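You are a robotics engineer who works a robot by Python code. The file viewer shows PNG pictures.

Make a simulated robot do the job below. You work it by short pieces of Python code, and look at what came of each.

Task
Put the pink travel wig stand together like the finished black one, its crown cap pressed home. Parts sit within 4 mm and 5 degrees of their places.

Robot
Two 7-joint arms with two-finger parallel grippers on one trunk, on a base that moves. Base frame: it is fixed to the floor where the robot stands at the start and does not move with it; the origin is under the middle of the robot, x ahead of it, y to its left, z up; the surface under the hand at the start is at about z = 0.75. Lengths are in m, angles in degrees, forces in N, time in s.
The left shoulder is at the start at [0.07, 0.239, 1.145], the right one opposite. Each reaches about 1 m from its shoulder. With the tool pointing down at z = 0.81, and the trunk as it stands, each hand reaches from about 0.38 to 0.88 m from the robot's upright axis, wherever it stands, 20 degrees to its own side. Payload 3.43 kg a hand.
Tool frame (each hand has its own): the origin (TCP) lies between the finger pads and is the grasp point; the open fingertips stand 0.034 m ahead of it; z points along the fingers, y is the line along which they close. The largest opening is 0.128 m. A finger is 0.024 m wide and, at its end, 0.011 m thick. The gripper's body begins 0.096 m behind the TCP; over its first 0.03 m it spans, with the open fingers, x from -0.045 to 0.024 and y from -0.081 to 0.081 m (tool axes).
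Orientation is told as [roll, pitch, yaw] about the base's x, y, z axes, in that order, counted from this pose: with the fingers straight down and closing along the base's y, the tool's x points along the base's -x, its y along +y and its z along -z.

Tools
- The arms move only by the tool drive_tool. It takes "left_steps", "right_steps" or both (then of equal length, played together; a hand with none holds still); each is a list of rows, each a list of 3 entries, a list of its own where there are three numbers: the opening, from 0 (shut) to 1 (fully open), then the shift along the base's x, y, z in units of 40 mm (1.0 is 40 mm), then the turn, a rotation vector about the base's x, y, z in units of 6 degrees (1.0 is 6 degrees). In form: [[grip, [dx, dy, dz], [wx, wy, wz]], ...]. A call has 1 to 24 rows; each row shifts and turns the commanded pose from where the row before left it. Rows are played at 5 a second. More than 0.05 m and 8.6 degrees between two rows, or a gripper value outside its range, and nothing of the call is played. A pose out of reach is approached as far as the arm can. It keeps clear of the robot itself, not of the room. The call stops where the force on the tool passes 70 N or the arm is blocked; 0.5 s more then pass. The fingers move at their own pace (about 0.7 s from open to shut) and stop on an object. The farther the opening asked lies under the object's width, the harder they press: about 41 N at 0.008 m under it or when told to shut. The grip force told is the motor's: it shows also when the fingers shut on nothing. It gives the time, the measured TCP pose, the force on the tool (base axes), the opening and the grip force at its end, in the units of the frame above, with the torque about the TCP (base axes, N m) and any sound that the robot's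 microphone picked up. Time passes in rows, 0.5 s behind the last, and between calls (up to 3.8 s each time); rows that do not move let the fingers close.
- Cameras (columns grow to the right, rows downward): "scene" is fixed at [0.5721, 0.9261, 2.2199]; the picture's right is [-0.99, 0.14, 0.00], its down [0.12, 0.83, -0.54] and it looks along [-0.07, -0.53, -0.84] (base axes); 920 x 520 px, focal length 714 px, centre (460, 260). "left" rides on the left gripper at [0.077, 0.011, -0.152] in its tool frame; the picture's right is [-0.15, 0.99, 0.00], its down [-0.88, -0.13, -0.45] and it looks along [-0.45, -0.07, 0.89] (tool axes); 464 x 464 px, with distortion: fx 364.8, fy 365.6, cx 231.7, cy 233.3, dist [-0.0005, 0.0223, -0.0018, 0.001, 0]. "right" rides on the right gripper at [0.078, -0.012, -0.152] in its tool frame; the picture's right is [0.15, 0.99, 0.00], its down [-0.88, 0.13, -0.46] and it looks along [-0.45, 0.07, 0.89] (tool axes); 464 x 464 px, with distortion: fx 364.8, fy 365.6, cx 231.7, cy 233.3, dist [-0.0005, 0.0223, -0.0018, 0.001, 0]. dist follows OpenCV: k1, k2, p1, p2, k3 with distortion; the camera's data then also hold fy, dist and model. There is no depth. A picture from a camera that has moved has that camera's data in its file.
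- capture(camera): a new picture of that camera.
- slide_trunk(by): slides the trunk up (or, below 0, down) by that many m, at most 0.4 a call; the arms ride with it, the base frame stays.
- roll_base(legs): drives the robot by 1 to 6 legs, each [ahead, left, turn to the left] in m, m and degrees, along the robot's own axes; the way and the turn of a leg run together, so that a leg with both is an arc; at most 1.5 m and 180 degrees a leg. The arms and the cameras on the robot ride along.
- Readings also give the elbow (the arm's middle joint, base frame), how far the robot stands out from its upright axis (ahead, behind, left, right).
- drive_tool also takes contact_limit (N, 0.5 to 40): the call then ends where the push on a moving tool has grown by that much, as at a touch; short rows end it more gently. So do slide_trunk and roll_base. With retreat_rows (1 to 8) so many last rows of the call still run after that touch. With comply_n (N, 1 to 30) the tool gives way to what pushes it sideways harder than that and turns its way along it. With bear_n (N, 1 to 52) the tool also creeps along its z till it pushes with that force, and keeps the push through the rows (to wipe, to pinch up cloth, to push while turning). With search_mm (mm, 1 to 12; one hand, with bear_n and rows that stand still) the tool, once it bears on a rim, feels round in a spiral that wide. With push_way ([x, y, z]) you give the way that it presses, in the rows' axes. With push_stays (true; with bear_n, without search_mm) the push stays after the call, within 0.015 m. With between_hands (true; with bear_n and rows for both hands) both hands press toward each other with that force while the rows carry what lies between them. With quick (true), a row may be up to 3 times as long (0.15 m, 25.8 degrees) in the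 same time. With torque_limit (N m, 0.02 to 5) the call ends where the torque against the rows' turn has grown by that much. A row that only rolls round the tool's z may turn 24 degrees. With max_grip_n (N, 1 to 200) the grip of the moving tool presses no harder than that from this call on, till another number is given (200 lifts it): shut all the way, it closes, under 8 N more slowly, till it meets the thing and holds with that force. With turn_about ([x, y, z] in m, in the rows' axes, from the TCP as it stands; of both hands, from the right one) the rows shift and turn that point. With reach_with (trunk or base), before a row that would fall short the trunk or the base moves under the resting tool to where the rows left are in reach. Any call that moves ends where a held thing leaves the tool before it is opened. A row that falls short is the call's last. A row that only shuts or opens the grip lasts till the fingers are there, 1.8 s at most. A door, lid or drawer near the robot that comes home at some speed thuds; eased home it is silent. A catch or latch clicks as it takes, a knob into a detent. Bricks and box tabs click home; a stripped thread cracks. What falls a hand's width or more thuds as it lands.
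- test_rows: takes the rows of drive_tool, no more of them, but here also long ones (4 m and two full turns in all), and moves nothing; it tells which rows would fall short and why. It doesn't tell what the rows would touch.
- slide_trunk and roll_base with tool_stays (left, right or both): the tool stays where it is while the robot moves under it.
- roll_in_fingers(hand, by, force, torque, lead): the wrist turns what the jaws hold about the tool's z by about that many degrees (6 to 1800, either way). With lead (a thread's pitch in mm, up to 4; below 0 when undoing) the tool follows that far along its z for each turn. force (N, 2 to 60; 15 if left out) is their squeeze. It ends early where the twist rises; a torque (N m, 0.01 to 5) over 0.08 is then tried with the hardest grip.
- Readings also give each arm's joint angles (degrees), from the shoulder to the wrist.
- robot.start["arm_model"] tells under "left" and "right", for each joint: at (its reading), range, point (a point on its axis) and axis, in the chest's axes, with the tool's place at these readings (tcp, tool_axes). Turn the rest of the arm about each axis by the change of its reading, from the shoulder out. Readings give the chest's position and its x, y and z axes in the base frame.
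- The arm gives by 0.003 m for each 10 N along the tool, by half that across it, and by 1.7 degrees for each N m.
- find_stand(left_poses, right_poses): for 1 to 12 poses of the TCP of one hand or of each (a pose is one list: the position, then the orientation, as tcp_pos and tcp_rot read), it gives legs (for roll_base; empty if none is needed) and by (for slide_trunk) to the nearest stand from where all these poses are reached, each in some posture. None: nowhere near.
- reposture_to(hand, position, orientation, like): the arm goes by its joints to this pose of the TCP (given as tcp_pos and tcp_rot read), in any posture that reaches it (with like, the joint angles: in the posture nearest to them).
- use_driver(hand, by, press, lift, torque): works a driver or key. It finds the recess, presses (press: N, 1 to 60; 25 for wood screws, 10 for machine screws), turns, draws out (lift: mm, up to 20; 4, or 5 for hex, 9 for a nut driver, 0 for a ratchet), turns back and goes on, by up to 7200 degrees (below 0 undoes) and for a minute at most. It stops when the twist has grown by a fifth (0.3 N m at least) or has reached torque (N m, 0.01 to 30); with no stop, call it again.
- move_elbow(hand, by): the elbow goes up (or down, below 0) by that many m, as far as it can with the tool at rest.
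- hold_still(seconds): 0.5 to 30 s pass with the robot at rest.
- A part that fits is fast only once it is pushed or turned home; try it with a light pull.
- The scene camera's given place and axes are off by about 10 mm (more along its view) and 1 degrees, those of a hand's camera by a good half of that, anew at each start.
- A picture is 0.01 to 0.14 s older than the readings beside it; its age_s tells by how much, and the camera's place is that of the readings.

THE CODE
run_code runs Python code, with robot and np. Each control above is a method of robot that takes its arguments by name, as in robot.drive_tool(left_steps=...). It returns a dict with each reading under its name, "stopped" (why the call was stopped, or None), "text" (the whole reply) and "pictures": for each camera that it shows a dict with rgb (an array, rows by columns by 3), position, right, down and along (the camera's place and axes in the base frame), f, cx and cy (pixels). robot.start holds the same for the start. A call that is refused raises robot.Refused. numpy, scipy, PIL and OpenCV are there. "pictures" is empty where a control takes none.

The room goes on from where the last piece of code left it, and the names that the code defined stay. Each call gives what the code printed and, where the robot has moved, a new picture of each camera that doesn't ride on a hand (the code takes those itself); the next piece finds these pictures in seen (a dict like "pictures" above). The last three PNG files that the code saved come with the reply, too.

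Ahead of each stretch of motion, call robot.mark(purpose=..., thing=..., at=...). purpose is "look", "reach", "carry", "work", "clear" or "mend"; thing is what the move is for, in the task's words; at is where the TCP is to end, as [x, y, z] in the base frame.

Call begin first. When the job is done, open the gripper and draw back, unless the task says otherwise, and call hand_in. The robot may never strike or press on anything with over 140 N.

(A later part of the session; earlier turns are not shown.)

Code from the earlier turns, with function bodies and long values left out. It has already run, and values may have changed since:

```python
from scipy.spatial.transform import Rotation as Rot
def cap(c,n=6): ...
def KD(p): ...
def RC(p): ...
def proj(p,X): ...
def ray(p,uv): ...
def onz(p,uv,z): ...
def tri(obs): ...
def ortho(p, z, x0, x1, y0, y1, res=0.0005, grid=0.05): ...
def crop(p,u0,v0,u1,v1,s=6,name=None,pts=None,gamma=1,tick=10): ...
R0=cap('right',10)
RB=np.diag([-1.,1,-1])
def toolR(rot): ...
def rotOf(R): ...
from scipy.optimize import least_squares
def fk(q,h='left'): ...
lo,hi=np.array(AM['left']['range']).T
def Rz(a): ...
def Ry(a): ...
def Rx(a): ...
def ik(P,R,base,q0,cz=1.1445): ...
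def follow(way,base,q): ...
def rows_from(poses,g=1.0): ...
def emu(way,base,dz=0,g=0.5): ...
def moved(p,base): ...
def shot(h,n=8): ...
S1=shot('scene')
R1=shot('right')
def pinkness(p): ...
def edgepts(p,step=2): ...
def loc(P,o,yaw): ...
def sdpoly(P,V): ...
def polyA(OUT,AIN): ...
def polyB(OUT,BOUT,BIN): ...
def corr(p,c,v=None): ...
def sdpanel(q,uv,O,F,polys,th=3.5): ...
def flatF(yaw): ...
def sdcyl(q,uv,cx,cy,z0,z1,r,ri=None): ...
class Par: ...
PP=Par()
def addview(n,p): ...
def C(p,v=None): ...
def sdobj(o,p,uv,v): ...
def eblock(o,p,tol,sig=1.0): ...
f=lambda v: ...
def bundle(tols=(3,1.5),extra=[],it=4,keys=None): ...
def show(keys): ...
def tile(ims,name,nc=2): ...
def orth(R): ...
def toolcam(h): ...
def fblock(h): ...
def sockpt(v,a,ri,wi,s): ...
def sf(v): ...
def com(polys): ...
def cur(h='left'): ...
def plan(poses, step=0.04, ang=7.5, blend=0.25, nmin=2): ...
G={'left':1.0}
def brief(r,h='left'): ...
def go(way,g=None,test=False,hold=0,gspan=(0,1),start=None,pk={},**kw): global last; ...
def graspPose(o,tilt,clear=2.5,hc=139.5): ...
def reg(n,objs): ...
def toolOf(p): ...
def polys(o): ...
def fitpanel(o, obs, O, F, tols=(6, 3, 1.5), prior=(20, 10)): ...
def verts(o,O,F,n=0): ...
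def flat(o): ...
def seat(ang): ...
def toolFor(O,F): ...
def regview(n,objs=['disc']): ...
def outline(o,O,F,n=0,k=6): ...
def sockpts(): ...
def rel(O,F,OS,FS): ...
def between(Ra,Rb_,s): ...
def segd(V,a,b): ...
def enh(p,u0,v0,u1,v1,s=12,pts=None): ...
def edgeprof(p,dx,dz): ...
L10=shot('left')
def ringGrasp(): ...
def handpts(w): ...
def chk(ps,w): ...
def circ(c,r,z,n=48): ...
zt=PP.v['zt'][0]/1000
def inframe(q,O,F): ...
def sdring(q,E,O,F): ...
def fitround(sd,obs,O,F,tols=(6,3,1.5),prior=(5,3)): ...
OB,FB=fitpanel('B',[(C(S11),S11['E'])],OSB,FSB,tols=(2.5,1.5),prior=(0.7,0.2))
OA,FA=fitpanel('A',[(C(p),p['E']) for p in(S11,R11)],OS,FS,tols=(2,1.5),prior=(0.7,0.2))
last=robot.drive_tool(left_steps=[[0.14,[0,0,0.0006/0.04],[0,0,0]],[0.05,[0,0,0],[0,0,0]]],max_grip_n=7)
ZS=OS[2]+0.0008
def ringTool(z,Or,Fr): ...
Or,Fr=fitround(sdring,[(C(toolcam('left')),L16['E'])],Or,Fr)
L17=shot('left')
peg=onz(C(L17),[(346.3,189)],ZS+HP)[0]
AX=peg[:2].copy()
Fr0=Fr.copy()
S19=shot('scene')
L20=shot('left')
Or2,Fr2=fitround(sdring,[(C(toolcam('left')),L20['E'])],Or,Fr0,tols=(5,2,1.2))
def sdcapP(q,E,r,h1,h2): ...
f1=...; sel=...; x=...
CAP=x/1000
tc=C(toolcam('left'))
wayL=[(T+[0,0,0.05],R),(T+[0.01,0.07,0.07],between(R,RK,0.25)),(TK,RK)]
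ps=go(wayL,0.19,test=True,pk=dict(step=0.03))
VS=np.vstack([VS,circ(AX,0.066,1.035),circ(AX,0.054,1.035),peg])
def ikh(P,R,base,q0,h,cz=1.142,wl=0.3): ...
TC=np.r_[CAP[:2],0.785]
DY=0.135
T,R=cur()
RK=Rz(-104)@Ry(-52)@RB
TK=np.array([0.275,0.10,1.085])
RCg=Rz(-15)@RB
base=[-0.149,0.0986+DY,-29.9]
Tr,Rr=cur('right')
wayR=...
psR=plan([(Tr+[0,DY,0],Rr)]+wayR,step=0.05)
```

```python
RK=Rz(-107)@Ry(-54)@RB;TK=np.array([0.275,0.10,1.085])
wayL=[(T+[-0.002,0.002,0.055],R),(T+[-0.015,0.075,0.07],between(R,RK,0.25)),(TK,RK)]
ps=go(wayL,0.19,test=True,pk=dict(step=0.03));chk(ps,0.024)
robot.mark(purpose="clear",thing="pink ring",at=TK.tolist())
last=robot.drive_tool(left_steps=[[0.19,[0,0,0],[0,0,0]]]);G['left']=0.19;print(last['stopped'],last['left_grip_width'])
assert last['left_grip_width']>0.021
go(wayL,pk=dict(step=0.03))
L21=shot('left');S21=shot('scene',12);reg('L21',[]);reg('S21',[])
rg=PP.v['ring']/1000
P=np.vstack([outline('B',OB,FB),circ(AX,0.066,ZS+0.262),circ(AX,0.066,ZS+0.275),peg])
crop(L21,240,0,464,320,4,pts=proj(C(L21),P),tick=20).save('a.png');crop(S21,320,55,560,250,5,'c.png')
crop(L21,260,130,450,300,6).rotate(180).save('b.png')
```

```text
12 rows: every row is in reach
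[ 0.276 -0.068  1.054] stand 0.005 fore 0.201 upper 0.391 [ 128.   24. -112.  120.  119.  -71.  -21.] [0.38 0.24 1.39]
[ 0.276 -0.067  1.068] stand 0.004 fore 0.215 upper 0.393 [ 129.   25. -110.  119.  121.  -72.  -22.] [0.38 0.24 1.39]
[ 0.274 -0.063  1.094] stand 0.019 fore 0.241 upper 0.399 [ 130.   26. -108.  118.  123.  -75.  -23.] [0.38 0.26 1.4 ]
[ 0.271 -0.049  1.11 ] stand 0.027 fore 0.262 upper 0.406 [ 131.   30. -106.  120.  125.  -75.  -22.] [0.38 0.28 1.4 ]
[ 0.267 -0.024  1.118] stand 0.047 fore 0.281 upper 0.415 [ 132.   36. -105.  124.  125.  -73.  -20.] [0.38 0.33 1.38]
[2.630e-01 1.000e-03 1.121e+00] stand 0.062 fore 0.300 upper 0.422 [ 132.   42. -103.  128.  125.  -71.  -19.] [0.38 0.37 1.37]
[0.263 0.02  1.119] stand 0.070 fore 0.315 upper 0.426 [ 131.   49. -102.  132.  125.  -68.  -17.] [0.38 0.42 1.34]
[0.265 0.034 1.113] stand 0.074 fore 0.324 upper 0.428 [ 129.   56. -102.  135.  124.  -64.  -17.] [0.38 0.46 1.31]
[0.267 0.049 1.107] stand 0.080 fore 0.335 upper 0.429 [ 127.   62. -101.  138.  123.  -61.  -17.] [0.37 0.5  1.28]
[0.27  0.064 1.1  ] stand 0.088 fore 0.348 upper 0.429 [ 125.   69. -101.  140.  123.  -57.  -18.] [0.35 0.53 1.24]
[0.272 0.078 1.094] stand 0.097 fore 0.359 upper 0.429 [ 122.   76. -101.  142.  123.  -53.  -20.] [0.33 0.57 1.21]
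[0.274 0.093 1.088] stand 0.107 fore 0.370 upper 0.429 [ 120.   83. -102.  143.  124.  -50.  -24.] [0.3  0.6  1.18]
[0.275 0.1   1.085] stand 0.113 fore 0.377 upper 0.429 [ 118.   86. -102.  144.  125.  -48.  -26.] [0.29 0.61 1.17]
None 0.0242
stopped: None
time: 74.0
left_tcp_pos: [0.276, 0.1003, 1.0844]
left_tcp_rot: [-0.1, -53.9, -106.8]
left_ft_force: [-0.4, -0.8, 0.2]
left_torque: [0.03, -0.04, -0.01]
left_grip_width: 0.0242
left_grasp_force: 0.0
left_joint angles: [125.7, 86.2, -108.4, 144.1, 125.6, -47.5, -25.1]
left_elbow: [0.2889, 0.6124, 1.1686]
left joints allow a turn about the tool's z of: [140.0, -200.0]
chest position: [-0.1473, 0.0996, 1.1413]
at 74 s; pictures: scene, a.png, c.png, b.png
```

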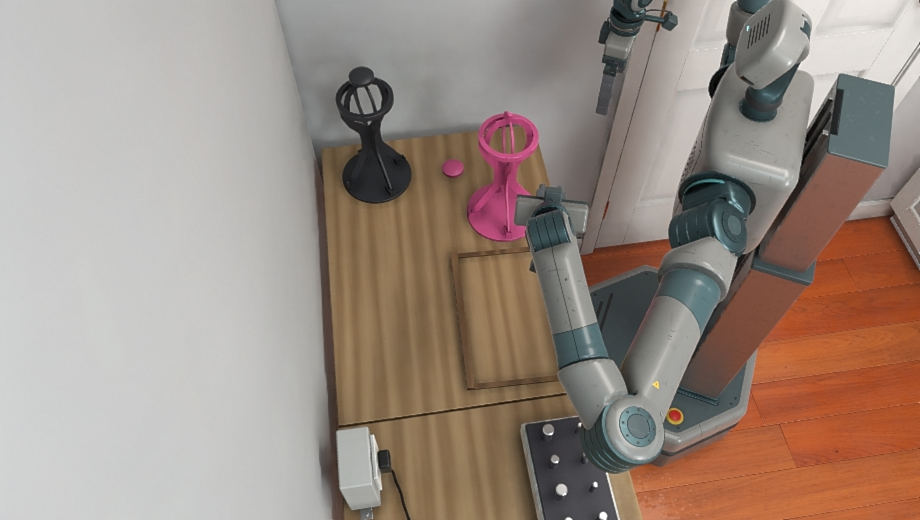

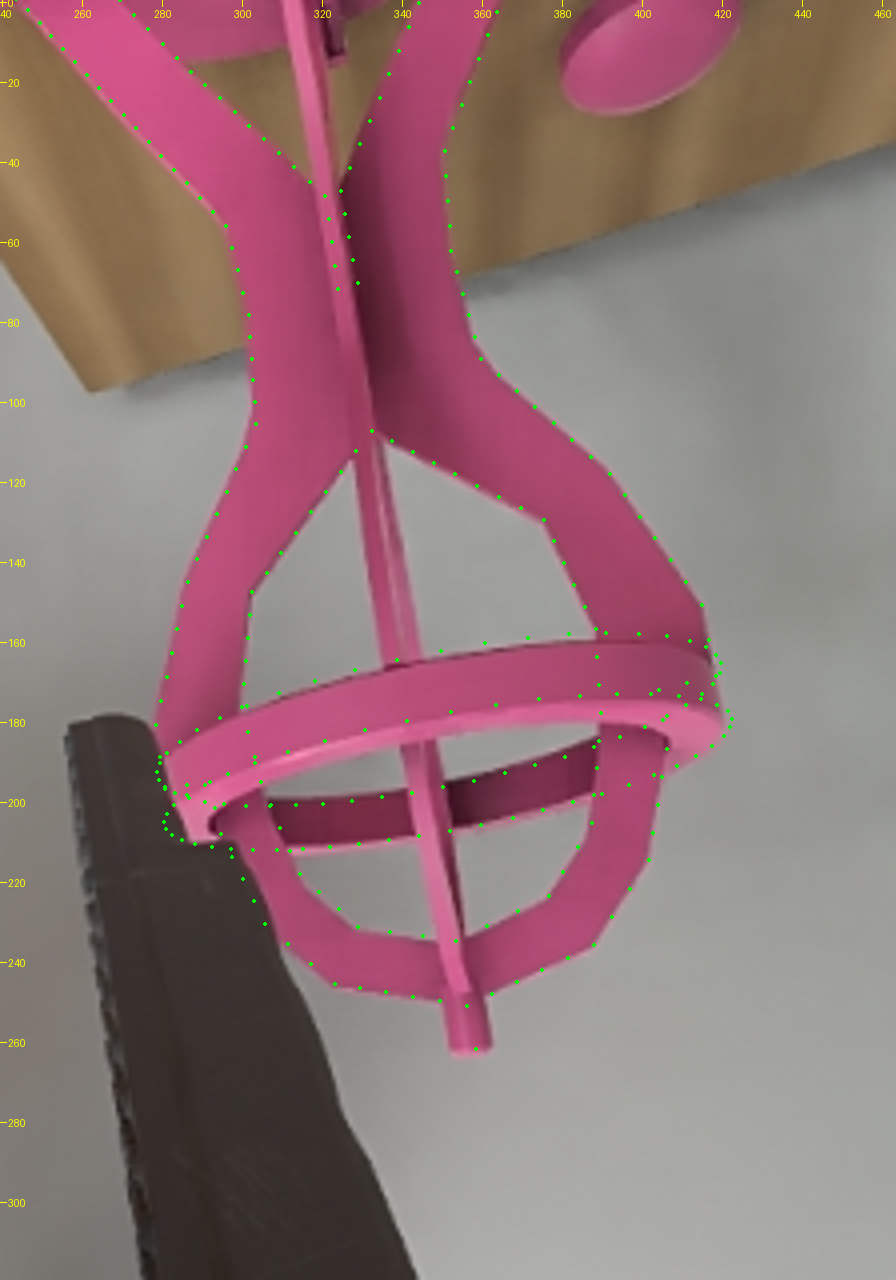

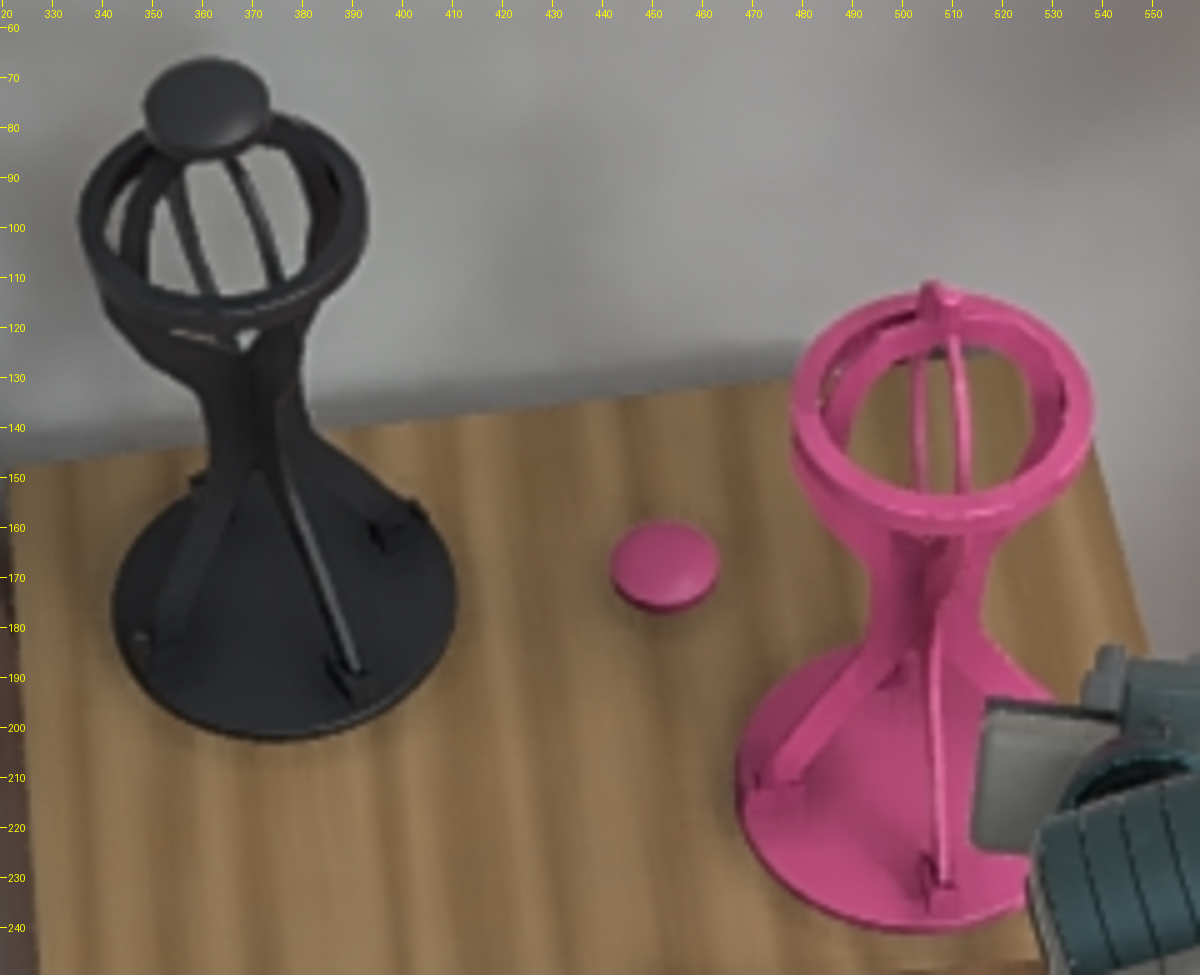

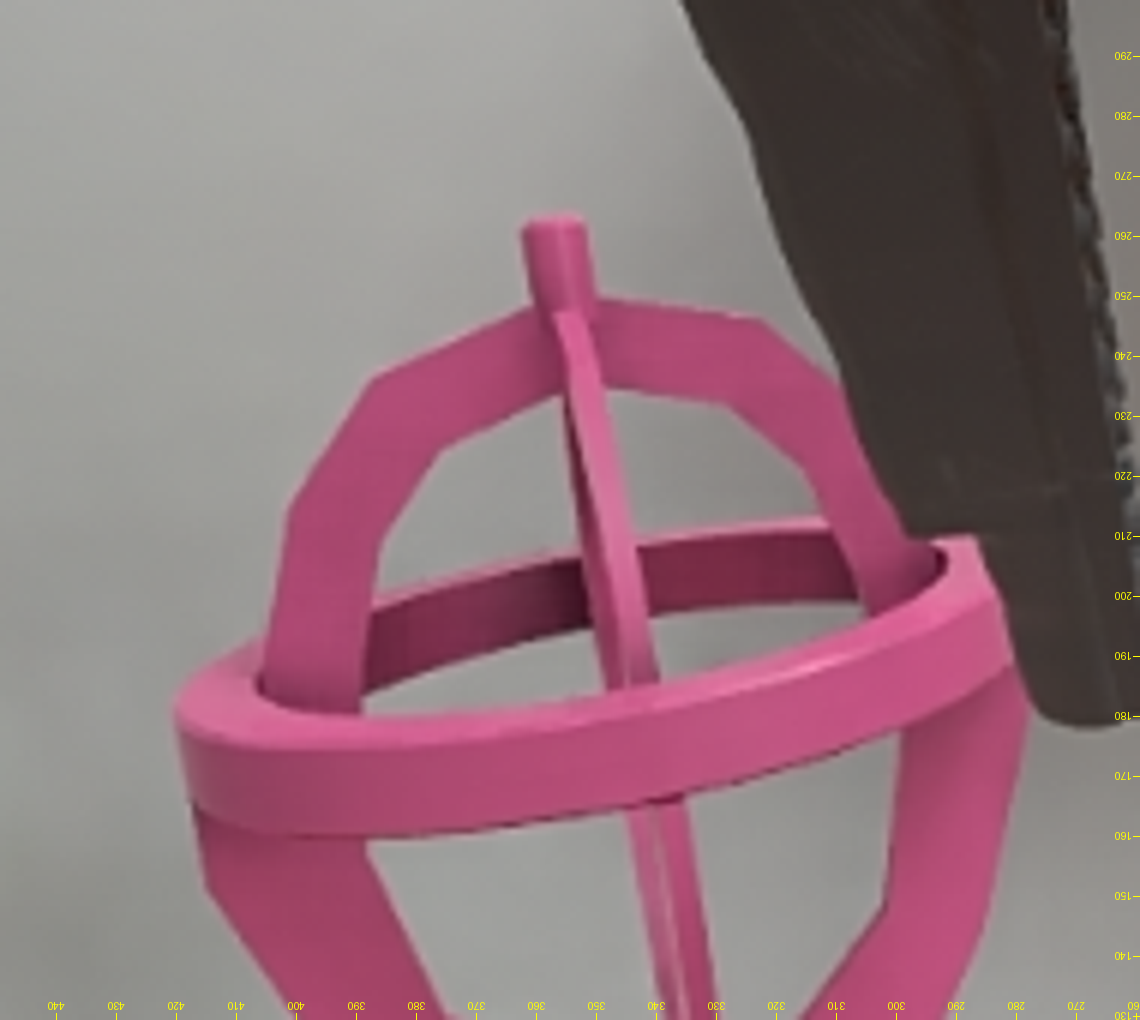

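```python
G['right']=1.0
def briefR(r):
    print('stopped:',r['stopped']);print('\n'.join(l for l in r['text'].split('\n') if not l.startswith(('left_','trunk','chest a'))))
def goR(way,g=None,test=False,hold=0,gspan=(0,1),start=None,pk={},**kw):
    global last
    poses=plan([start or cur('right')]+list(way),**pk);n=len(poses)-1
    g=G['right'] if g is None else g
    gs=np.interp(np.arange(1,n+1)/n,gspan,[G['right'],g])
    rows=rows_from(poses,gs)+[[float(g),[0,0,0],[0,0,0]]]*hold
    if test:
        print(n,'rows:',robot.test_rows(right_steps=rows[:24])['text']);return poses
    for i in range(0,len(rows),24):
        last=robot.drive_tool(right_steps=rows[i:i+24],**kw)
        if last['stopped']: break
    G['right']=g;briefR(last);return last
robot.mark(purpose="reach",thing="crown cap",at=TC.tolist())
last=robot.roll_base(legs=[[-0.068,0.118,0]],tool_stays='left');print(last['text'])
def chkR(ps,w):
    q=np.array(last['right_joint angles']);base=last['robot x, y, heading']
    for P_,R_ in ps:
        q,e,pts=ikh(P_,R_,base,q,'right',wl=0.2);V=P_+(handpts(w)*[1,-1,1])@R_.T
        print(P_.round(3),'hand %.3f fore %.3f ymin %.3f'%(np.linalg.norm(V[:,None]-VS[None],axis=2).min(),segd(VS,pts[3],pts[5]),V[:,1].min()),q.round(),pts[3].round(3))
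wayR=[(np.array([0.25,-0.235,1.115]),Rz(-22)@RB),(np.array([0.41,-0.27,1.07]),RCg)]
ps=goR(wayR,0.6,test=True,pk=dict(step=0.035));chkR(ps,0.077)
```

```text
time: 77.4
left_tcp_pos: [0.2759, 0.1014, 1.0833]
left_tcp_rot: [0.0, -53.9, -106.8]
left_ft_force: [0.8, 0.4, 0.3]
left_torque: [0.0, -0.03, 0.0]
left_grip_width: 0.0242
left_grasp_force: 0.0
left_joint angles: [124.3, 60.0, -114.1, 140.1, 108.2, -27.7, -3.5]
left_elbow: [0.3866, 0.6141, 1.2658]
right_tcp_pos: [0.0781, -0.0447, 1.0941]
right_tcp_rot: [0.0, 0.0, -29.8]
right_ft_force: [0.9, -0.7, 0.3]
right_torque: [0.01, -0.01, -0.03]
right_grip_width: 0.1279
right_grasp_force: 0.1
right_joint angles: [170.1, 14.4, -144.2, 138.4, -25.3, 44.7, -126.9]
right_elbow: [-0.1711, -0.1299, 1.5496]
trunk travel left (down, up): [-0.621, 0.319]
robot x, y, heading: [-0.1504, 0.2379, -29.8]
stands out: [0.486, 0.299, 0.673, 0.408]
chest position: [-0.1485, 0.2341, 1.141]
chest axes: [[0.8676, -0.4972, -0.0027], [0.4972, 0.8676, -0.0007], [0.0027, -0.0007, 1.0]]
14 rows: every row is in reach
[ 0.079 -0.045  1.094] hand 0.165 fore 0.335 ymin -0.137 [ 168.   15. -144.  137.  -27.   45. -126.] [-0.163 -0.136  1.548]
[ 0.09  -0.057  1.096] hand 0.151 fore 0.328 ymin -0.150 [ 167.   16. -145.  135.  -29.   47. -127.] [-0.158 -0.149  1.543]
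[ 0.111 -0.081  1.098] hand 0.123 fore 0.314 ymin -0.174 [ 164.   18. -146.  131.  -31.   49. -129.] [-0.147 -0.17   1.533]
[ 0.133 -0.106  1.101] hand 0.097 fore 0.303 ymin -0.198 [ 161.   19. -147.  127.  -34.   52. -132.] [-0.136 -0.19   1.522]
[ 0.155 -0.13   1.104] hand 0.074 fore 0.293 ymin -0.222 [ 158.   21. -147.  122.  -36.   55. -135.] [-0.126 -0.208  1.51 ]
[ 0.177 -0.154  1.106] hand 0.057 fore 0.286 ymin -0.247 [ 155.   22. -147.  117.  -37.   58. -137.] [-0.115 -0.224  1.498]
[ 0.199 -0.178  1.109] hand 0.048 fore 0.283 ymin -0.271 [ 152.   23. -146.  111.  -39.   61. -141.] [-0.103 -0.239  1.485]
[ 0.221 -0.203  1.112] hand 0.046 fore 0.284 ymin -0.295 [ 149.   24. -146.  106.  -40.   64. -144.] [-0.09  -0.252  1.471]
[ 0.244 -0.224  1.112] hand 0.047 fore 0.285 ymin -0.316 [ 145.   24. -144.  100.  -41.   67. -147.] [-0.074 -0.261  1.457]
[ 0.271 -0.239  1.108] hand 0.045 fore 0.282 ymin -0.330 [ 141.   23. -143.   94.  -41.   69. -150.] [-0.051 -0.266  1.442]
[ 0.302 -0.246  1.1  ] hand 0.037 fore 0.276 ymin -0.338 [ 137.   21. -141.   88.  -42.   71. -153.] [-0.024 -0.267  1.425]
[ 0.333 -0.253  1.092] hand 0.036 fore 0.271 ymin -0.344 [ 133.   19. -139.   81.  -42.   72. -156.] [ 0.004 -0.265  1.406]
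[ 0.364 -0.26   1.083] hand 0.046 fore 0.271 ymin -0.350 [ 129.   17. -138.   73.  -43.   75. -159.] [ 0.032 -0.261  1.385]
[ 0.395 -0.267  1.074] hand 0.065 fore 0.270 ymin -0.357 [ 124.   14. -136.   65.  -43.   77. -163.] [ 0.061 -0.253  1.361]
[ 0.41 -0.27  1.07] hand 0.076 fore 0.268 ymin -0.360 [ 122.   12. -135.   60.  -44.   79. -165.] [ 0.075 -0.249  1.347]
at 77 s; pictures: scene
```

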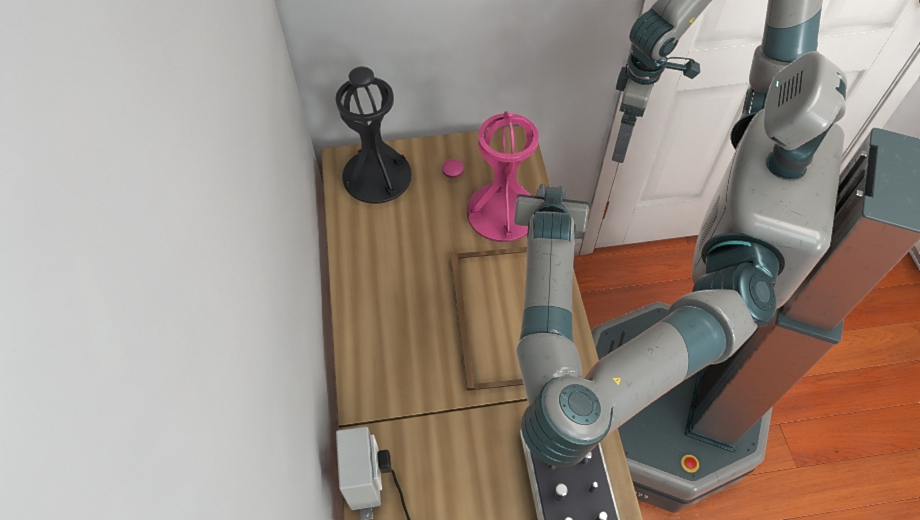

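```python
RCg=Rz(-18)@RB
wayR=[(np.array([0.25,-0.238,1.115]),Rz(-24)@RB),(np.array([0.415,-0.272,1.07]),RCg),(TC+[0,0,0.04],RCg)]
ps=goR(wayR,0.6,test=True,gspan=(0,0.3),pk=dict(step=0.035));chkR(ps[8:],0.077)
goR(wayR,0.6,gspan=(0,0.3),pk=dict(step=0.035))
R22=shot('right');reg('R22',[]);L22=shot('left');reg('L22',[])
def sdcap(q,E,O,F): return sdcapP(inframe(q,O,F),E,*CAP[2:])
T,R=toolOf(R22)
Oc,Fc=fitround(sdcap,[(C(R22),R22['E'])],np.r_[CAP[:2],zt],np.eye(3),prior=(5,0.1));print(Oc,T)
crop(R22,100,80,360,320,4,'a.png',tick=20,pts=proj(C(R22),circ(CAP,CAP[2],zt+0.009)))
```

```text
21 rows: every row is in reach
[ 0.249 -0.23   1.112] hand 0.048 fore 0.286 ymin -0.323 [ 146.   22. -147.   98.  -38.   66. -148.] [-0.068 -0.252  1.462]
[ 0.278 -0.243  1.107] hand 0.044 fore 0.283 ymin -0.336 [ 142.   21. -145.   92.  -39.   68. -151.] [-0.044 -0.257  1.446]
[ 0.31  -0.25   1.099] hand 0.037 fore 0.276 ymin -0.342 [ 137.   19. -144.   86.  -40.   70. -153.] [-0.015 -0.258  1.427]
[ 0.342 -0.257  1.09 ] hand 0.040 fore 0.273 ymin -0.349 [ 133.   17. -142.   79.  -40.   72. -156.] [ 0.014 -0.256  1.407]
[ 0.374 -0.264  1.081] hand 0.054 fore 0.273 ymin -0.355 [ 128.   15. -140.   70.  -40.   74. -159.] [ 0.043 -0.252  1.384]
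[ 0.401 -0.269  1.068] hand 0.072 fore 0.267 ymin -0.360 [ 124.   12. -139.   63.  -41.   76. -162.] [ 0.068 -0.246  1.359]
[ 0.414 -0.271  1.044] hand 0.082 fore 0.251 ymin -0.362 [ 121.   12. -138.   61.  -42.   76. -162.] [ 0.082 -0.246  1.34 ]
[ 0.417 -0.27   1.011] hand 0.083 fore 0.228 ymin -0.361 [ 118.   12. -138.   62.  -44.   73. -161.] [ 0.088 -0.252  1.324]
[ 0.417 -0.269  0.978] hand 0.071 fore 0.204 ymin -0.360 [ 116.   12. -138.   63.  -46.   70. -160.] [ 0.093 -0.257  1.308]
[ 0.418 -0.268  0.944] hand 0.060 fore 0.182 ymin -0.359 [ 113.   12. -138.   64.  -48.   67. -159.] [ 0.099 -0.261  1.289]
[ 0.419 -0.267  0.91 ] hand 0.060 fore 0.162 ymin -0.358 [ 111.   12. -138.   64.  -49.   65. -158.] [ 0.105 -0.264  1.27 ]
[ 0.42  -0.266  0.876] hand 0.069 fore 0.139 ymin -0.357 [ 108.   12. -137.   64.  -51.   63. -157.] [ 0.111 -0.266  1.249]
[ 0.421 -0.265  0.842] hand 0.071 fore 0.119 ymin -0.356 [ 104.   12. -137.   63.  -53.   61. -157.] [ 0.117 -0.267  1.226]
[ 0.422 -0.265  0.825] hand 0.072 fore 0.111 ymin -0.356 [ 103.   12. -137.   62.  -54.   60. -157.] [ 0.12  -0.267  1.213]
stopped: None
time: 82.8
right_tcp_pos: [0.4191, -0.2635, 0.8264]
right_tcp_rot: [0.2, 0.2, -18.2]
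right_ft_force: [0.1, -0.3, 0.2]
right_torque: [-0.01, -0.02, -0.02]
right_grip_width: 0.0758
right_grasp_force: 0.1
right_joint angles: [98.7, 17.1, -122.7, 65.9, -68.6, 66.6, -149.6]
right_elbow: [0.1033, -0.299, 1.1859]
right joints allow a turn about the tool's z of: [330.0, -20.0]
robot x, y, heading: [-0.1504, 0.2378, -29.8]
stands out: [0.801, 0.299, 0.674, 0.426]
chest position: [-0.1459, 0.2348, 1.1411]
fit [-0.94 -0.31  3.35  0.    0.01] [(125, 0.35)]
[ 0.42065126 -0.26509508  0.75425222] [ 0.41956688 -0.2643677   0.82569212]
at 83 s; pictures: scene, a.png
```

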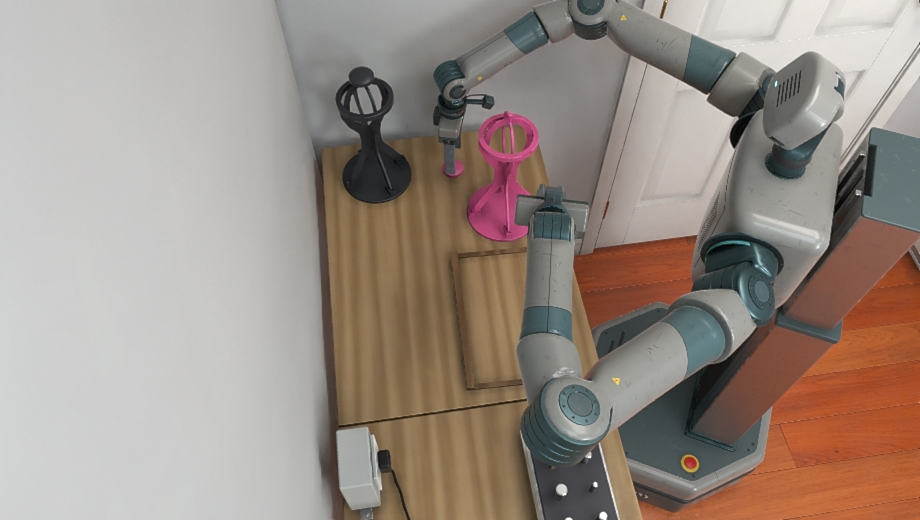

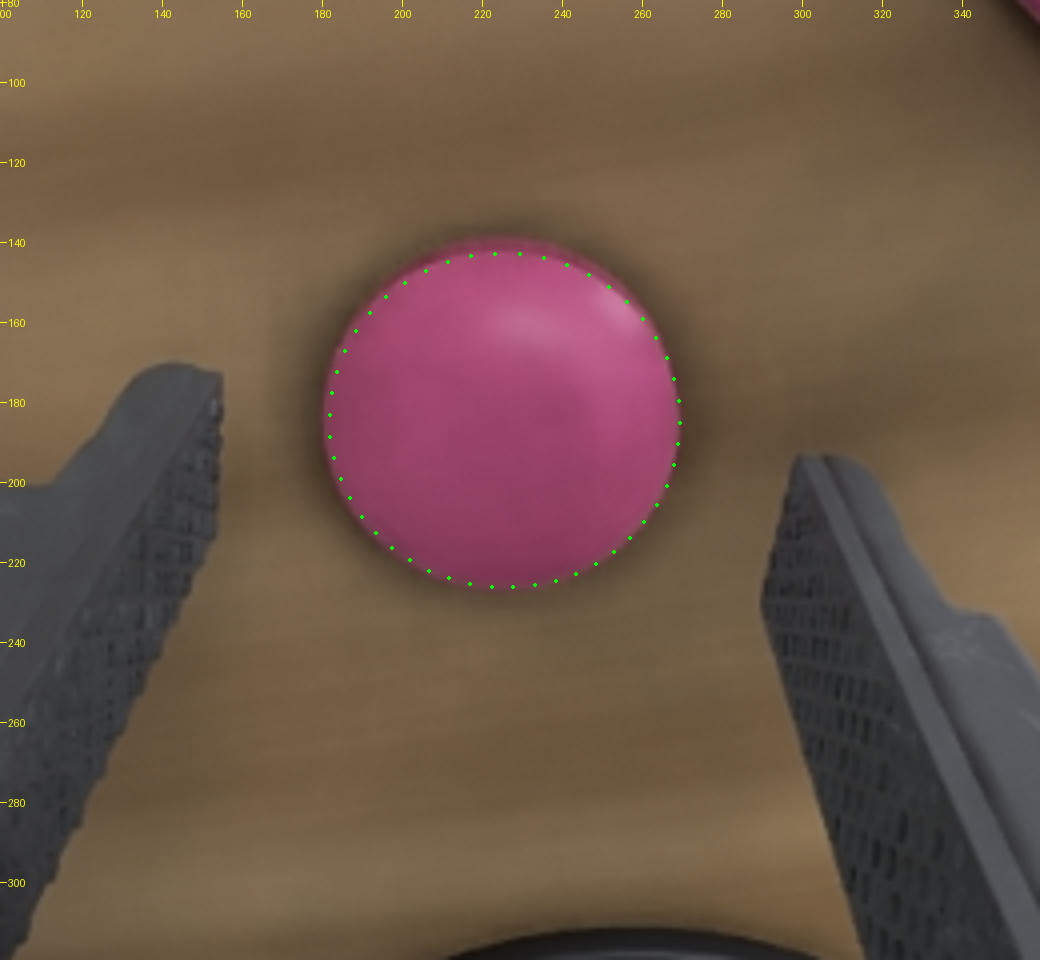

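```python
TC=np.array([0.4216,-0.2653,0.784])
r=goR([(TC+[0,0,0.008],RCg),(TC+[0,0,-0.004],RCg)],start=(T,R),pk=dict(step=0.005),contact_limit=3.5)
print(cur('right')[0])
assert abs(last['right_tcp_pos'][2]-0.784)<0.0035
last=robot.drive_tool(right_steps=[[0.5,[0,0,0.0005/0.04],[0,0,0]],[0.37,[0,0,0],[0,0,0]]],max_grip_n=7);G['right']=0.37;briefR(last)
R23=shot('right');reg('R23',[]);T,R=toolOf(R23)
Oc,Fc=fitround(sdcap,[(C(toolcam('right')),R23['E'])],R.T@(np.r_[CAP[:2],zt]-T),R.T,prior=(5,0.1));print(Oc,T)
crop(R23,100,80,360,320,4,'a.png',tick=20)
```

```text
stopped: stopped in row 11 (right hand): the force on the tool changed by as much as was asked; the commanded pose now lies on the row's line, as far along as the tool got
time: 85.7
right_tcp_pos: [0.4208, -0.2652, 0.7851]
right_tcp_rot: [-0.1, -0.2, -17.7]
right_ft_force: [0.4, -0.6, 1.0]
right_torque: [0.03, -0.01, 0.02]
right_grip_width: 0.0757
right_grasp_force: 0.1
right_joint angles: [94.8, 16.2, -122.9, 63.7, -70.7, 64.1, -150.3]
right_elbow: [0.1094, -0.2948, 1.1596]
right joints allow a turn about the tool's z of: [330.0, -20.0]
robot x, y, heading: [-0.1504, 0.2378, -29.8]
stands out: [0.802, 0.299, 0.673, 0.42]
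chest position: [-0.1459, 0.2348, 1.141]
stopped in row 11 (right hand): the force on the tool changed by as much as was asked; the commanded pose now lies on the row's line, as far along as the tool got
[ 0.42145664 -0.26558362  0.7847889 ]
stopped: None
time: 87.5
right_tcp_pos: [0.4207, -0.2647, 0.7853]
right_tcp_rot: [-0.3, -0.3, -17.6]
right_ft_force: [0.0, 0.2, 0.1]
right_torque: [0.02, 0.03, -0.03]
right_grip_width: 0.0542
right_grasp_force: 9.3
right_joint angles: [94.9, 16.2, -122.9, 63.9, -70.9, 64.1, -150.1]
right_elbow: [0.1094, -0.2948, 1.1596]
right joints allow a turn about the tool's z of: [330.0, -20.0]
robot x, y, heading: [-0.1504, 0.2378, -29.8]
stands out: [0.802, 0.299, 0.674, 0.42]
chest position: [-0.1458, 0.2348, 1.1411]
fit [-1.1  -0.33  3.15 -0.01 -0.  ] [(116, 0.39)]
[ 1.09959512e-03 -4.07495923e-05  3.07626005e-02] [ 0.42146403 -0.26521687  0.78482198]
at 88 s; pictures: scene, a.png
```

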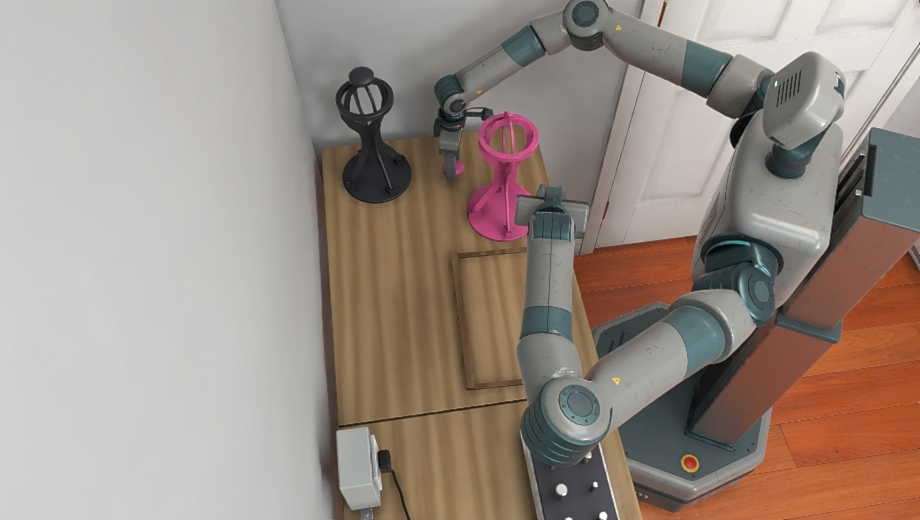

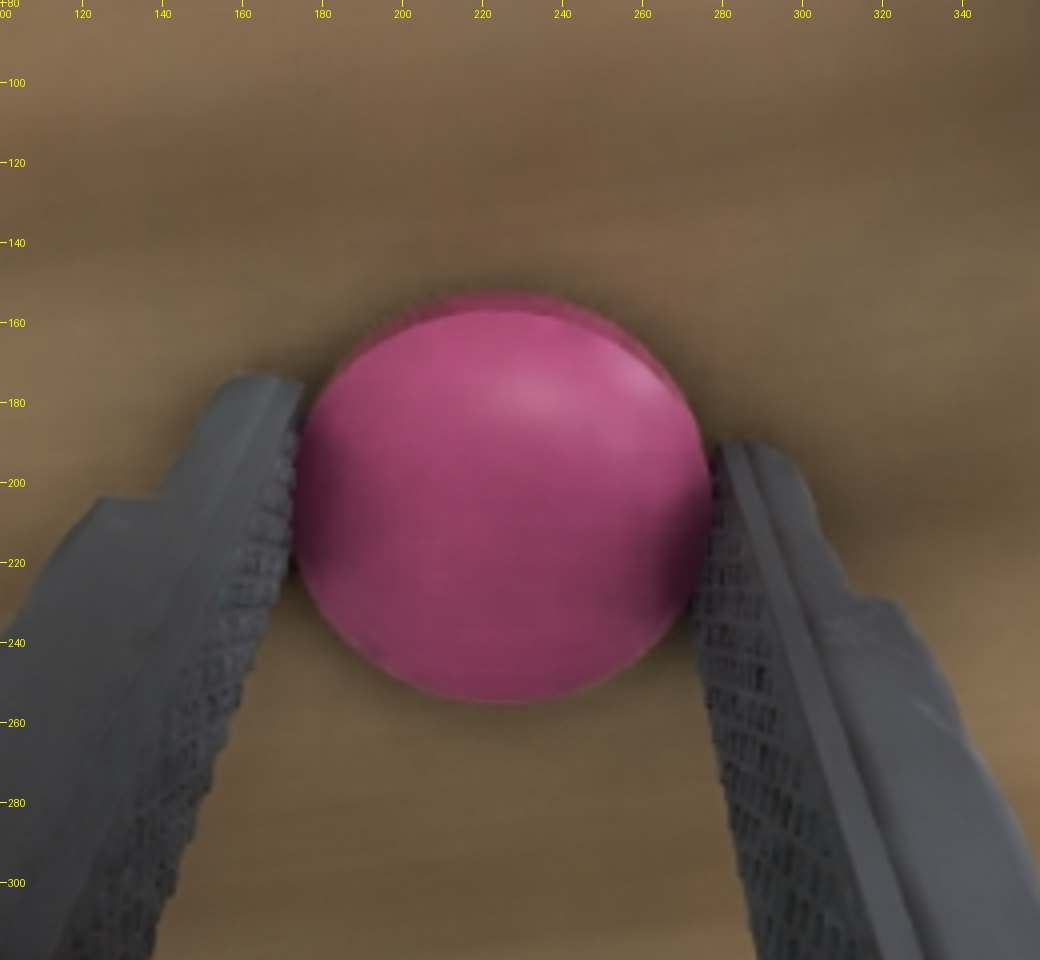

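```python
last=robot.drive_tool(right_steps=[[0.34,[0,0,0],[0,0,0]]],max_grip_n=20);G['right']=0.34;print(last['stopped'],last['right_grip_width'],last['right_grasp_force'])
assert last['right_grip_width']>0.051
CAP[2]=0.028;CAP[3]=0.008
R23=shot('right');reg('R23',[]);T,R=toolOf(R23)
Oc,Fc=fitround(sdcap,[(C(toolcam('right')),R23['E'])],R.T@(np.r_[CAP[:2],zt]-T),R.T,prior=(5,0.1));print(Oc,T,rotOf(R))
RPc=Rz(-45)@RB
def capTool(z): return np.r_[peg[:2],z]-RPc@Oc
TH=capTool(peg[2]+0.008);print(TH)
wayR=[(np.r_[T[:2]+[-0.003,0],1.07],RCg),(np.array([0.375,-0.195,1.168]),Rz(-33)@RB),(TH+[0.004,-0.006,0.025],RPc),(TH,RPc)]
ps=goR(wayR,test=True,pk=dict(step=0.032));chkR(ps[5:],0.055)
print([float(round(np.linalg.norm(circ(P_+R_@Oc,0.028,(P_+R_@Oc)[2])[:,None]-VS[None],axis=2).min(),3)) for P_,R_ in ps])
```

```text
None 0.0536 18.9
fit [-0.21  0.01 -0.48 -0.01  0.  ] [(116, 0.37)]
[-0.00026128  0.00011198  0.03444592] [ 0.42109134 -0.26461901  0.78486922] [ -0.28310235  -0.10495753 -18.16642425]
[ 0.31881446 -0.10913857  1.14041621]
18 rows: every row is in reach
[ 0.42  -0.265  0.926] hand 0.060 fore 0.168 ymin -0.355 [ 105.   17. -119.   65.  -66.   75. -152.] [ 0.091 -0.294  1.236]
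[ 0.419 -0.265  0.958] hand 0.062 fore 0.186 ymin -0.355 [ 107.   18. -118.   64.  -65.   78. -152.] [ 0.087 -0.292  1.251]
[ 0.419 -0.265  0.989] hand 0.077 fore 0.206 ymin -0.355 [ 109.   17. -117.   63.  -64.   81. -153.] [ 0.084 -0.289  1.266]
[ 0.419 -0.265  1.021] hand 0.086 fore 0.227 ymin -0.355 [ 111.   17. -116.   62.  -63.   84. -153.] [ 0.082 -0.285  1.28 ]
[ 0.418 -0.263  1.051] hand 0.084 fore 0.248 ymin -0.354 [ 113.   17. -115.   60.  -62.   86. -154.] [ 0.08  -0.28   1.293]
[ 0.412 -0.255  1.079] hand 0.076 fore 0.264 ymin -0.347 [ 115.   17. -114.   61.  -61.   88. -152.] [ 0.075 -0.277  1.309]
[ 0.403 -0.24   1.104] hand 0.069 fore 0.276 ymin -0.332 [ 118.   17. -114.   63.  -60.   90. -146.] [ 0.067 -0.274  1.326]
[ 0.392 -0.223  1.129] hand 0.073 fore 0.290 ymin -0.316 [ 120.   17. -113.   66.  -58.   91. -140.] [ 0.058 -0.271  1.343]
[ 0.381 -0.205  1.151] hand 0.081 fore 0.304 ymin -0.298 [ 123.   17. -113.   68.  -57.   92. -134.] [ 0.05  -0.266  1.36 ]
[ 0.368 -0.184  1.164] hand 0.071 fore 0.311 ymin -0.276 [ 125.   17. -113.   72.  -55.   91. -127.] [ 0.04  -0.263  1.374]
[ 0.352 -0.159  1.167] hand 0.057 fore 0.309 ymin -0.251 [ 127.   18. -113.   77.  -54.   90. -119.] [ 0.03  -0.262  1.385]
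[ 0.335 -0.134  1.165] hand 0.042 fore 0.304 ymin -0.224 [ 129.   18. -113.   83.  -52.   88. -111.] [ 0.022 -0.261  1.395]
[ 0.322 -0.113  1.155] hand 0.036 fore 0.293 ymin -0.202 [ 130.   19. -113.   88.  -52.   85. -105.] [ 0.017 -0.26   1.4  ]
[ 0.319 -0.109  1.14 ] hand 0.030 fore 0.278 ymin -0.198 [ 129.   19. -113.   90.  -53.   83. -104.] [ 0.018 -0.263  1.396]
[0.102, 0.101, 0.102, 0.111, 0.122, 0.133, 0.123, 0.115, 0.103, 0.091, 0.08, 0.071, 0.072, 0.075, 0.066, 0.047, 0.032, 0.032, 0.027]
at 88 s; pictures: scene
```

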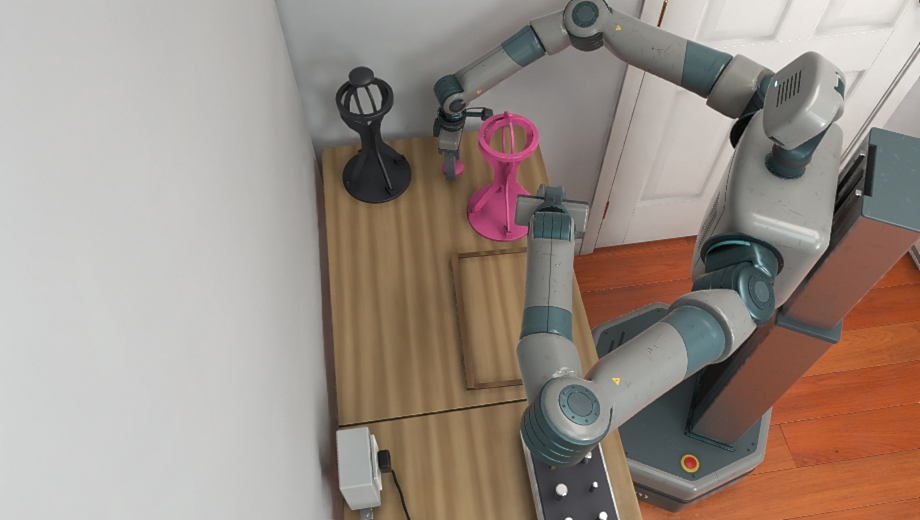

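```python
robot.mark(purpose="carry",thing="crown cap",at=capTool(peg[2]-0.002).tolist())
goR(wayR,pk=dict(step=0.032))
R24=shot('right',12);reg('R24',[]);L24=shot('left',12);reg('L24',[]);S24=shot('scene',12);reg('S24',[])
regview('R24',['disc']);T,R=toolOf(R24);print(T+R@Oc,rotOf(R),peg)
P=np.vstack([outline('B',OB,FB),outline('A',OA,FA),circ(AX,0.066,ZS+0.275),circ(AX,0.0545,ZS+0.275)])
crop(R24,90,0,370,300,4,'a.png',tick=20,pts=proj(C(R24),P))
crop(L24,300,210,420,330,9,'b.png',pts=proj(C(L24),np.vstack([circ(T+R@Oc,0.028,(T+R@Oc)[2]),peg])));crop(S24,460,60,560,180,8,'c.png')
```

```text
stopped: None
time: 92.1
right_tcp_pos: [0.3213, -0.1089, 1.1393]
right_tcp_rot: [0.2, -0.1, -44.6]
right_ft_force: [-0.2, 0.2, -0.2]
right_torque: [0.01, 0.02, 0.0]
right_grip_width: 0.0536
right_grasp_force: 19.3
right_joint angles: [132.2, 18.5, -116.2, 91.8, -50.4, 80.7, -104.6]
right_elbow: [0.0128, -0.2614, 1.4105]
right joints allow a turn about the tool's z of: [300.0, -80.0]
robot x, y, heading: [-0.1504, 0.2378, -29.8]
stands out: [0.633, 0.299, 0.673, 0.427]
chest position: [-0.146, 0.235, 1.1408]
R24 [ 0.6  -1.04  0.67 -0.01  0.04 -0.07] [(122, np.float64(0.26))]
[ 0.32157152 -0.10987357  1.10530008] [  0.14810922  -0.06491337 -44.53148958] [ 0.3190784  -0.10924413  1.09797029]
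at 92 s; pictures: scene, a.png, b.png, c.png
```

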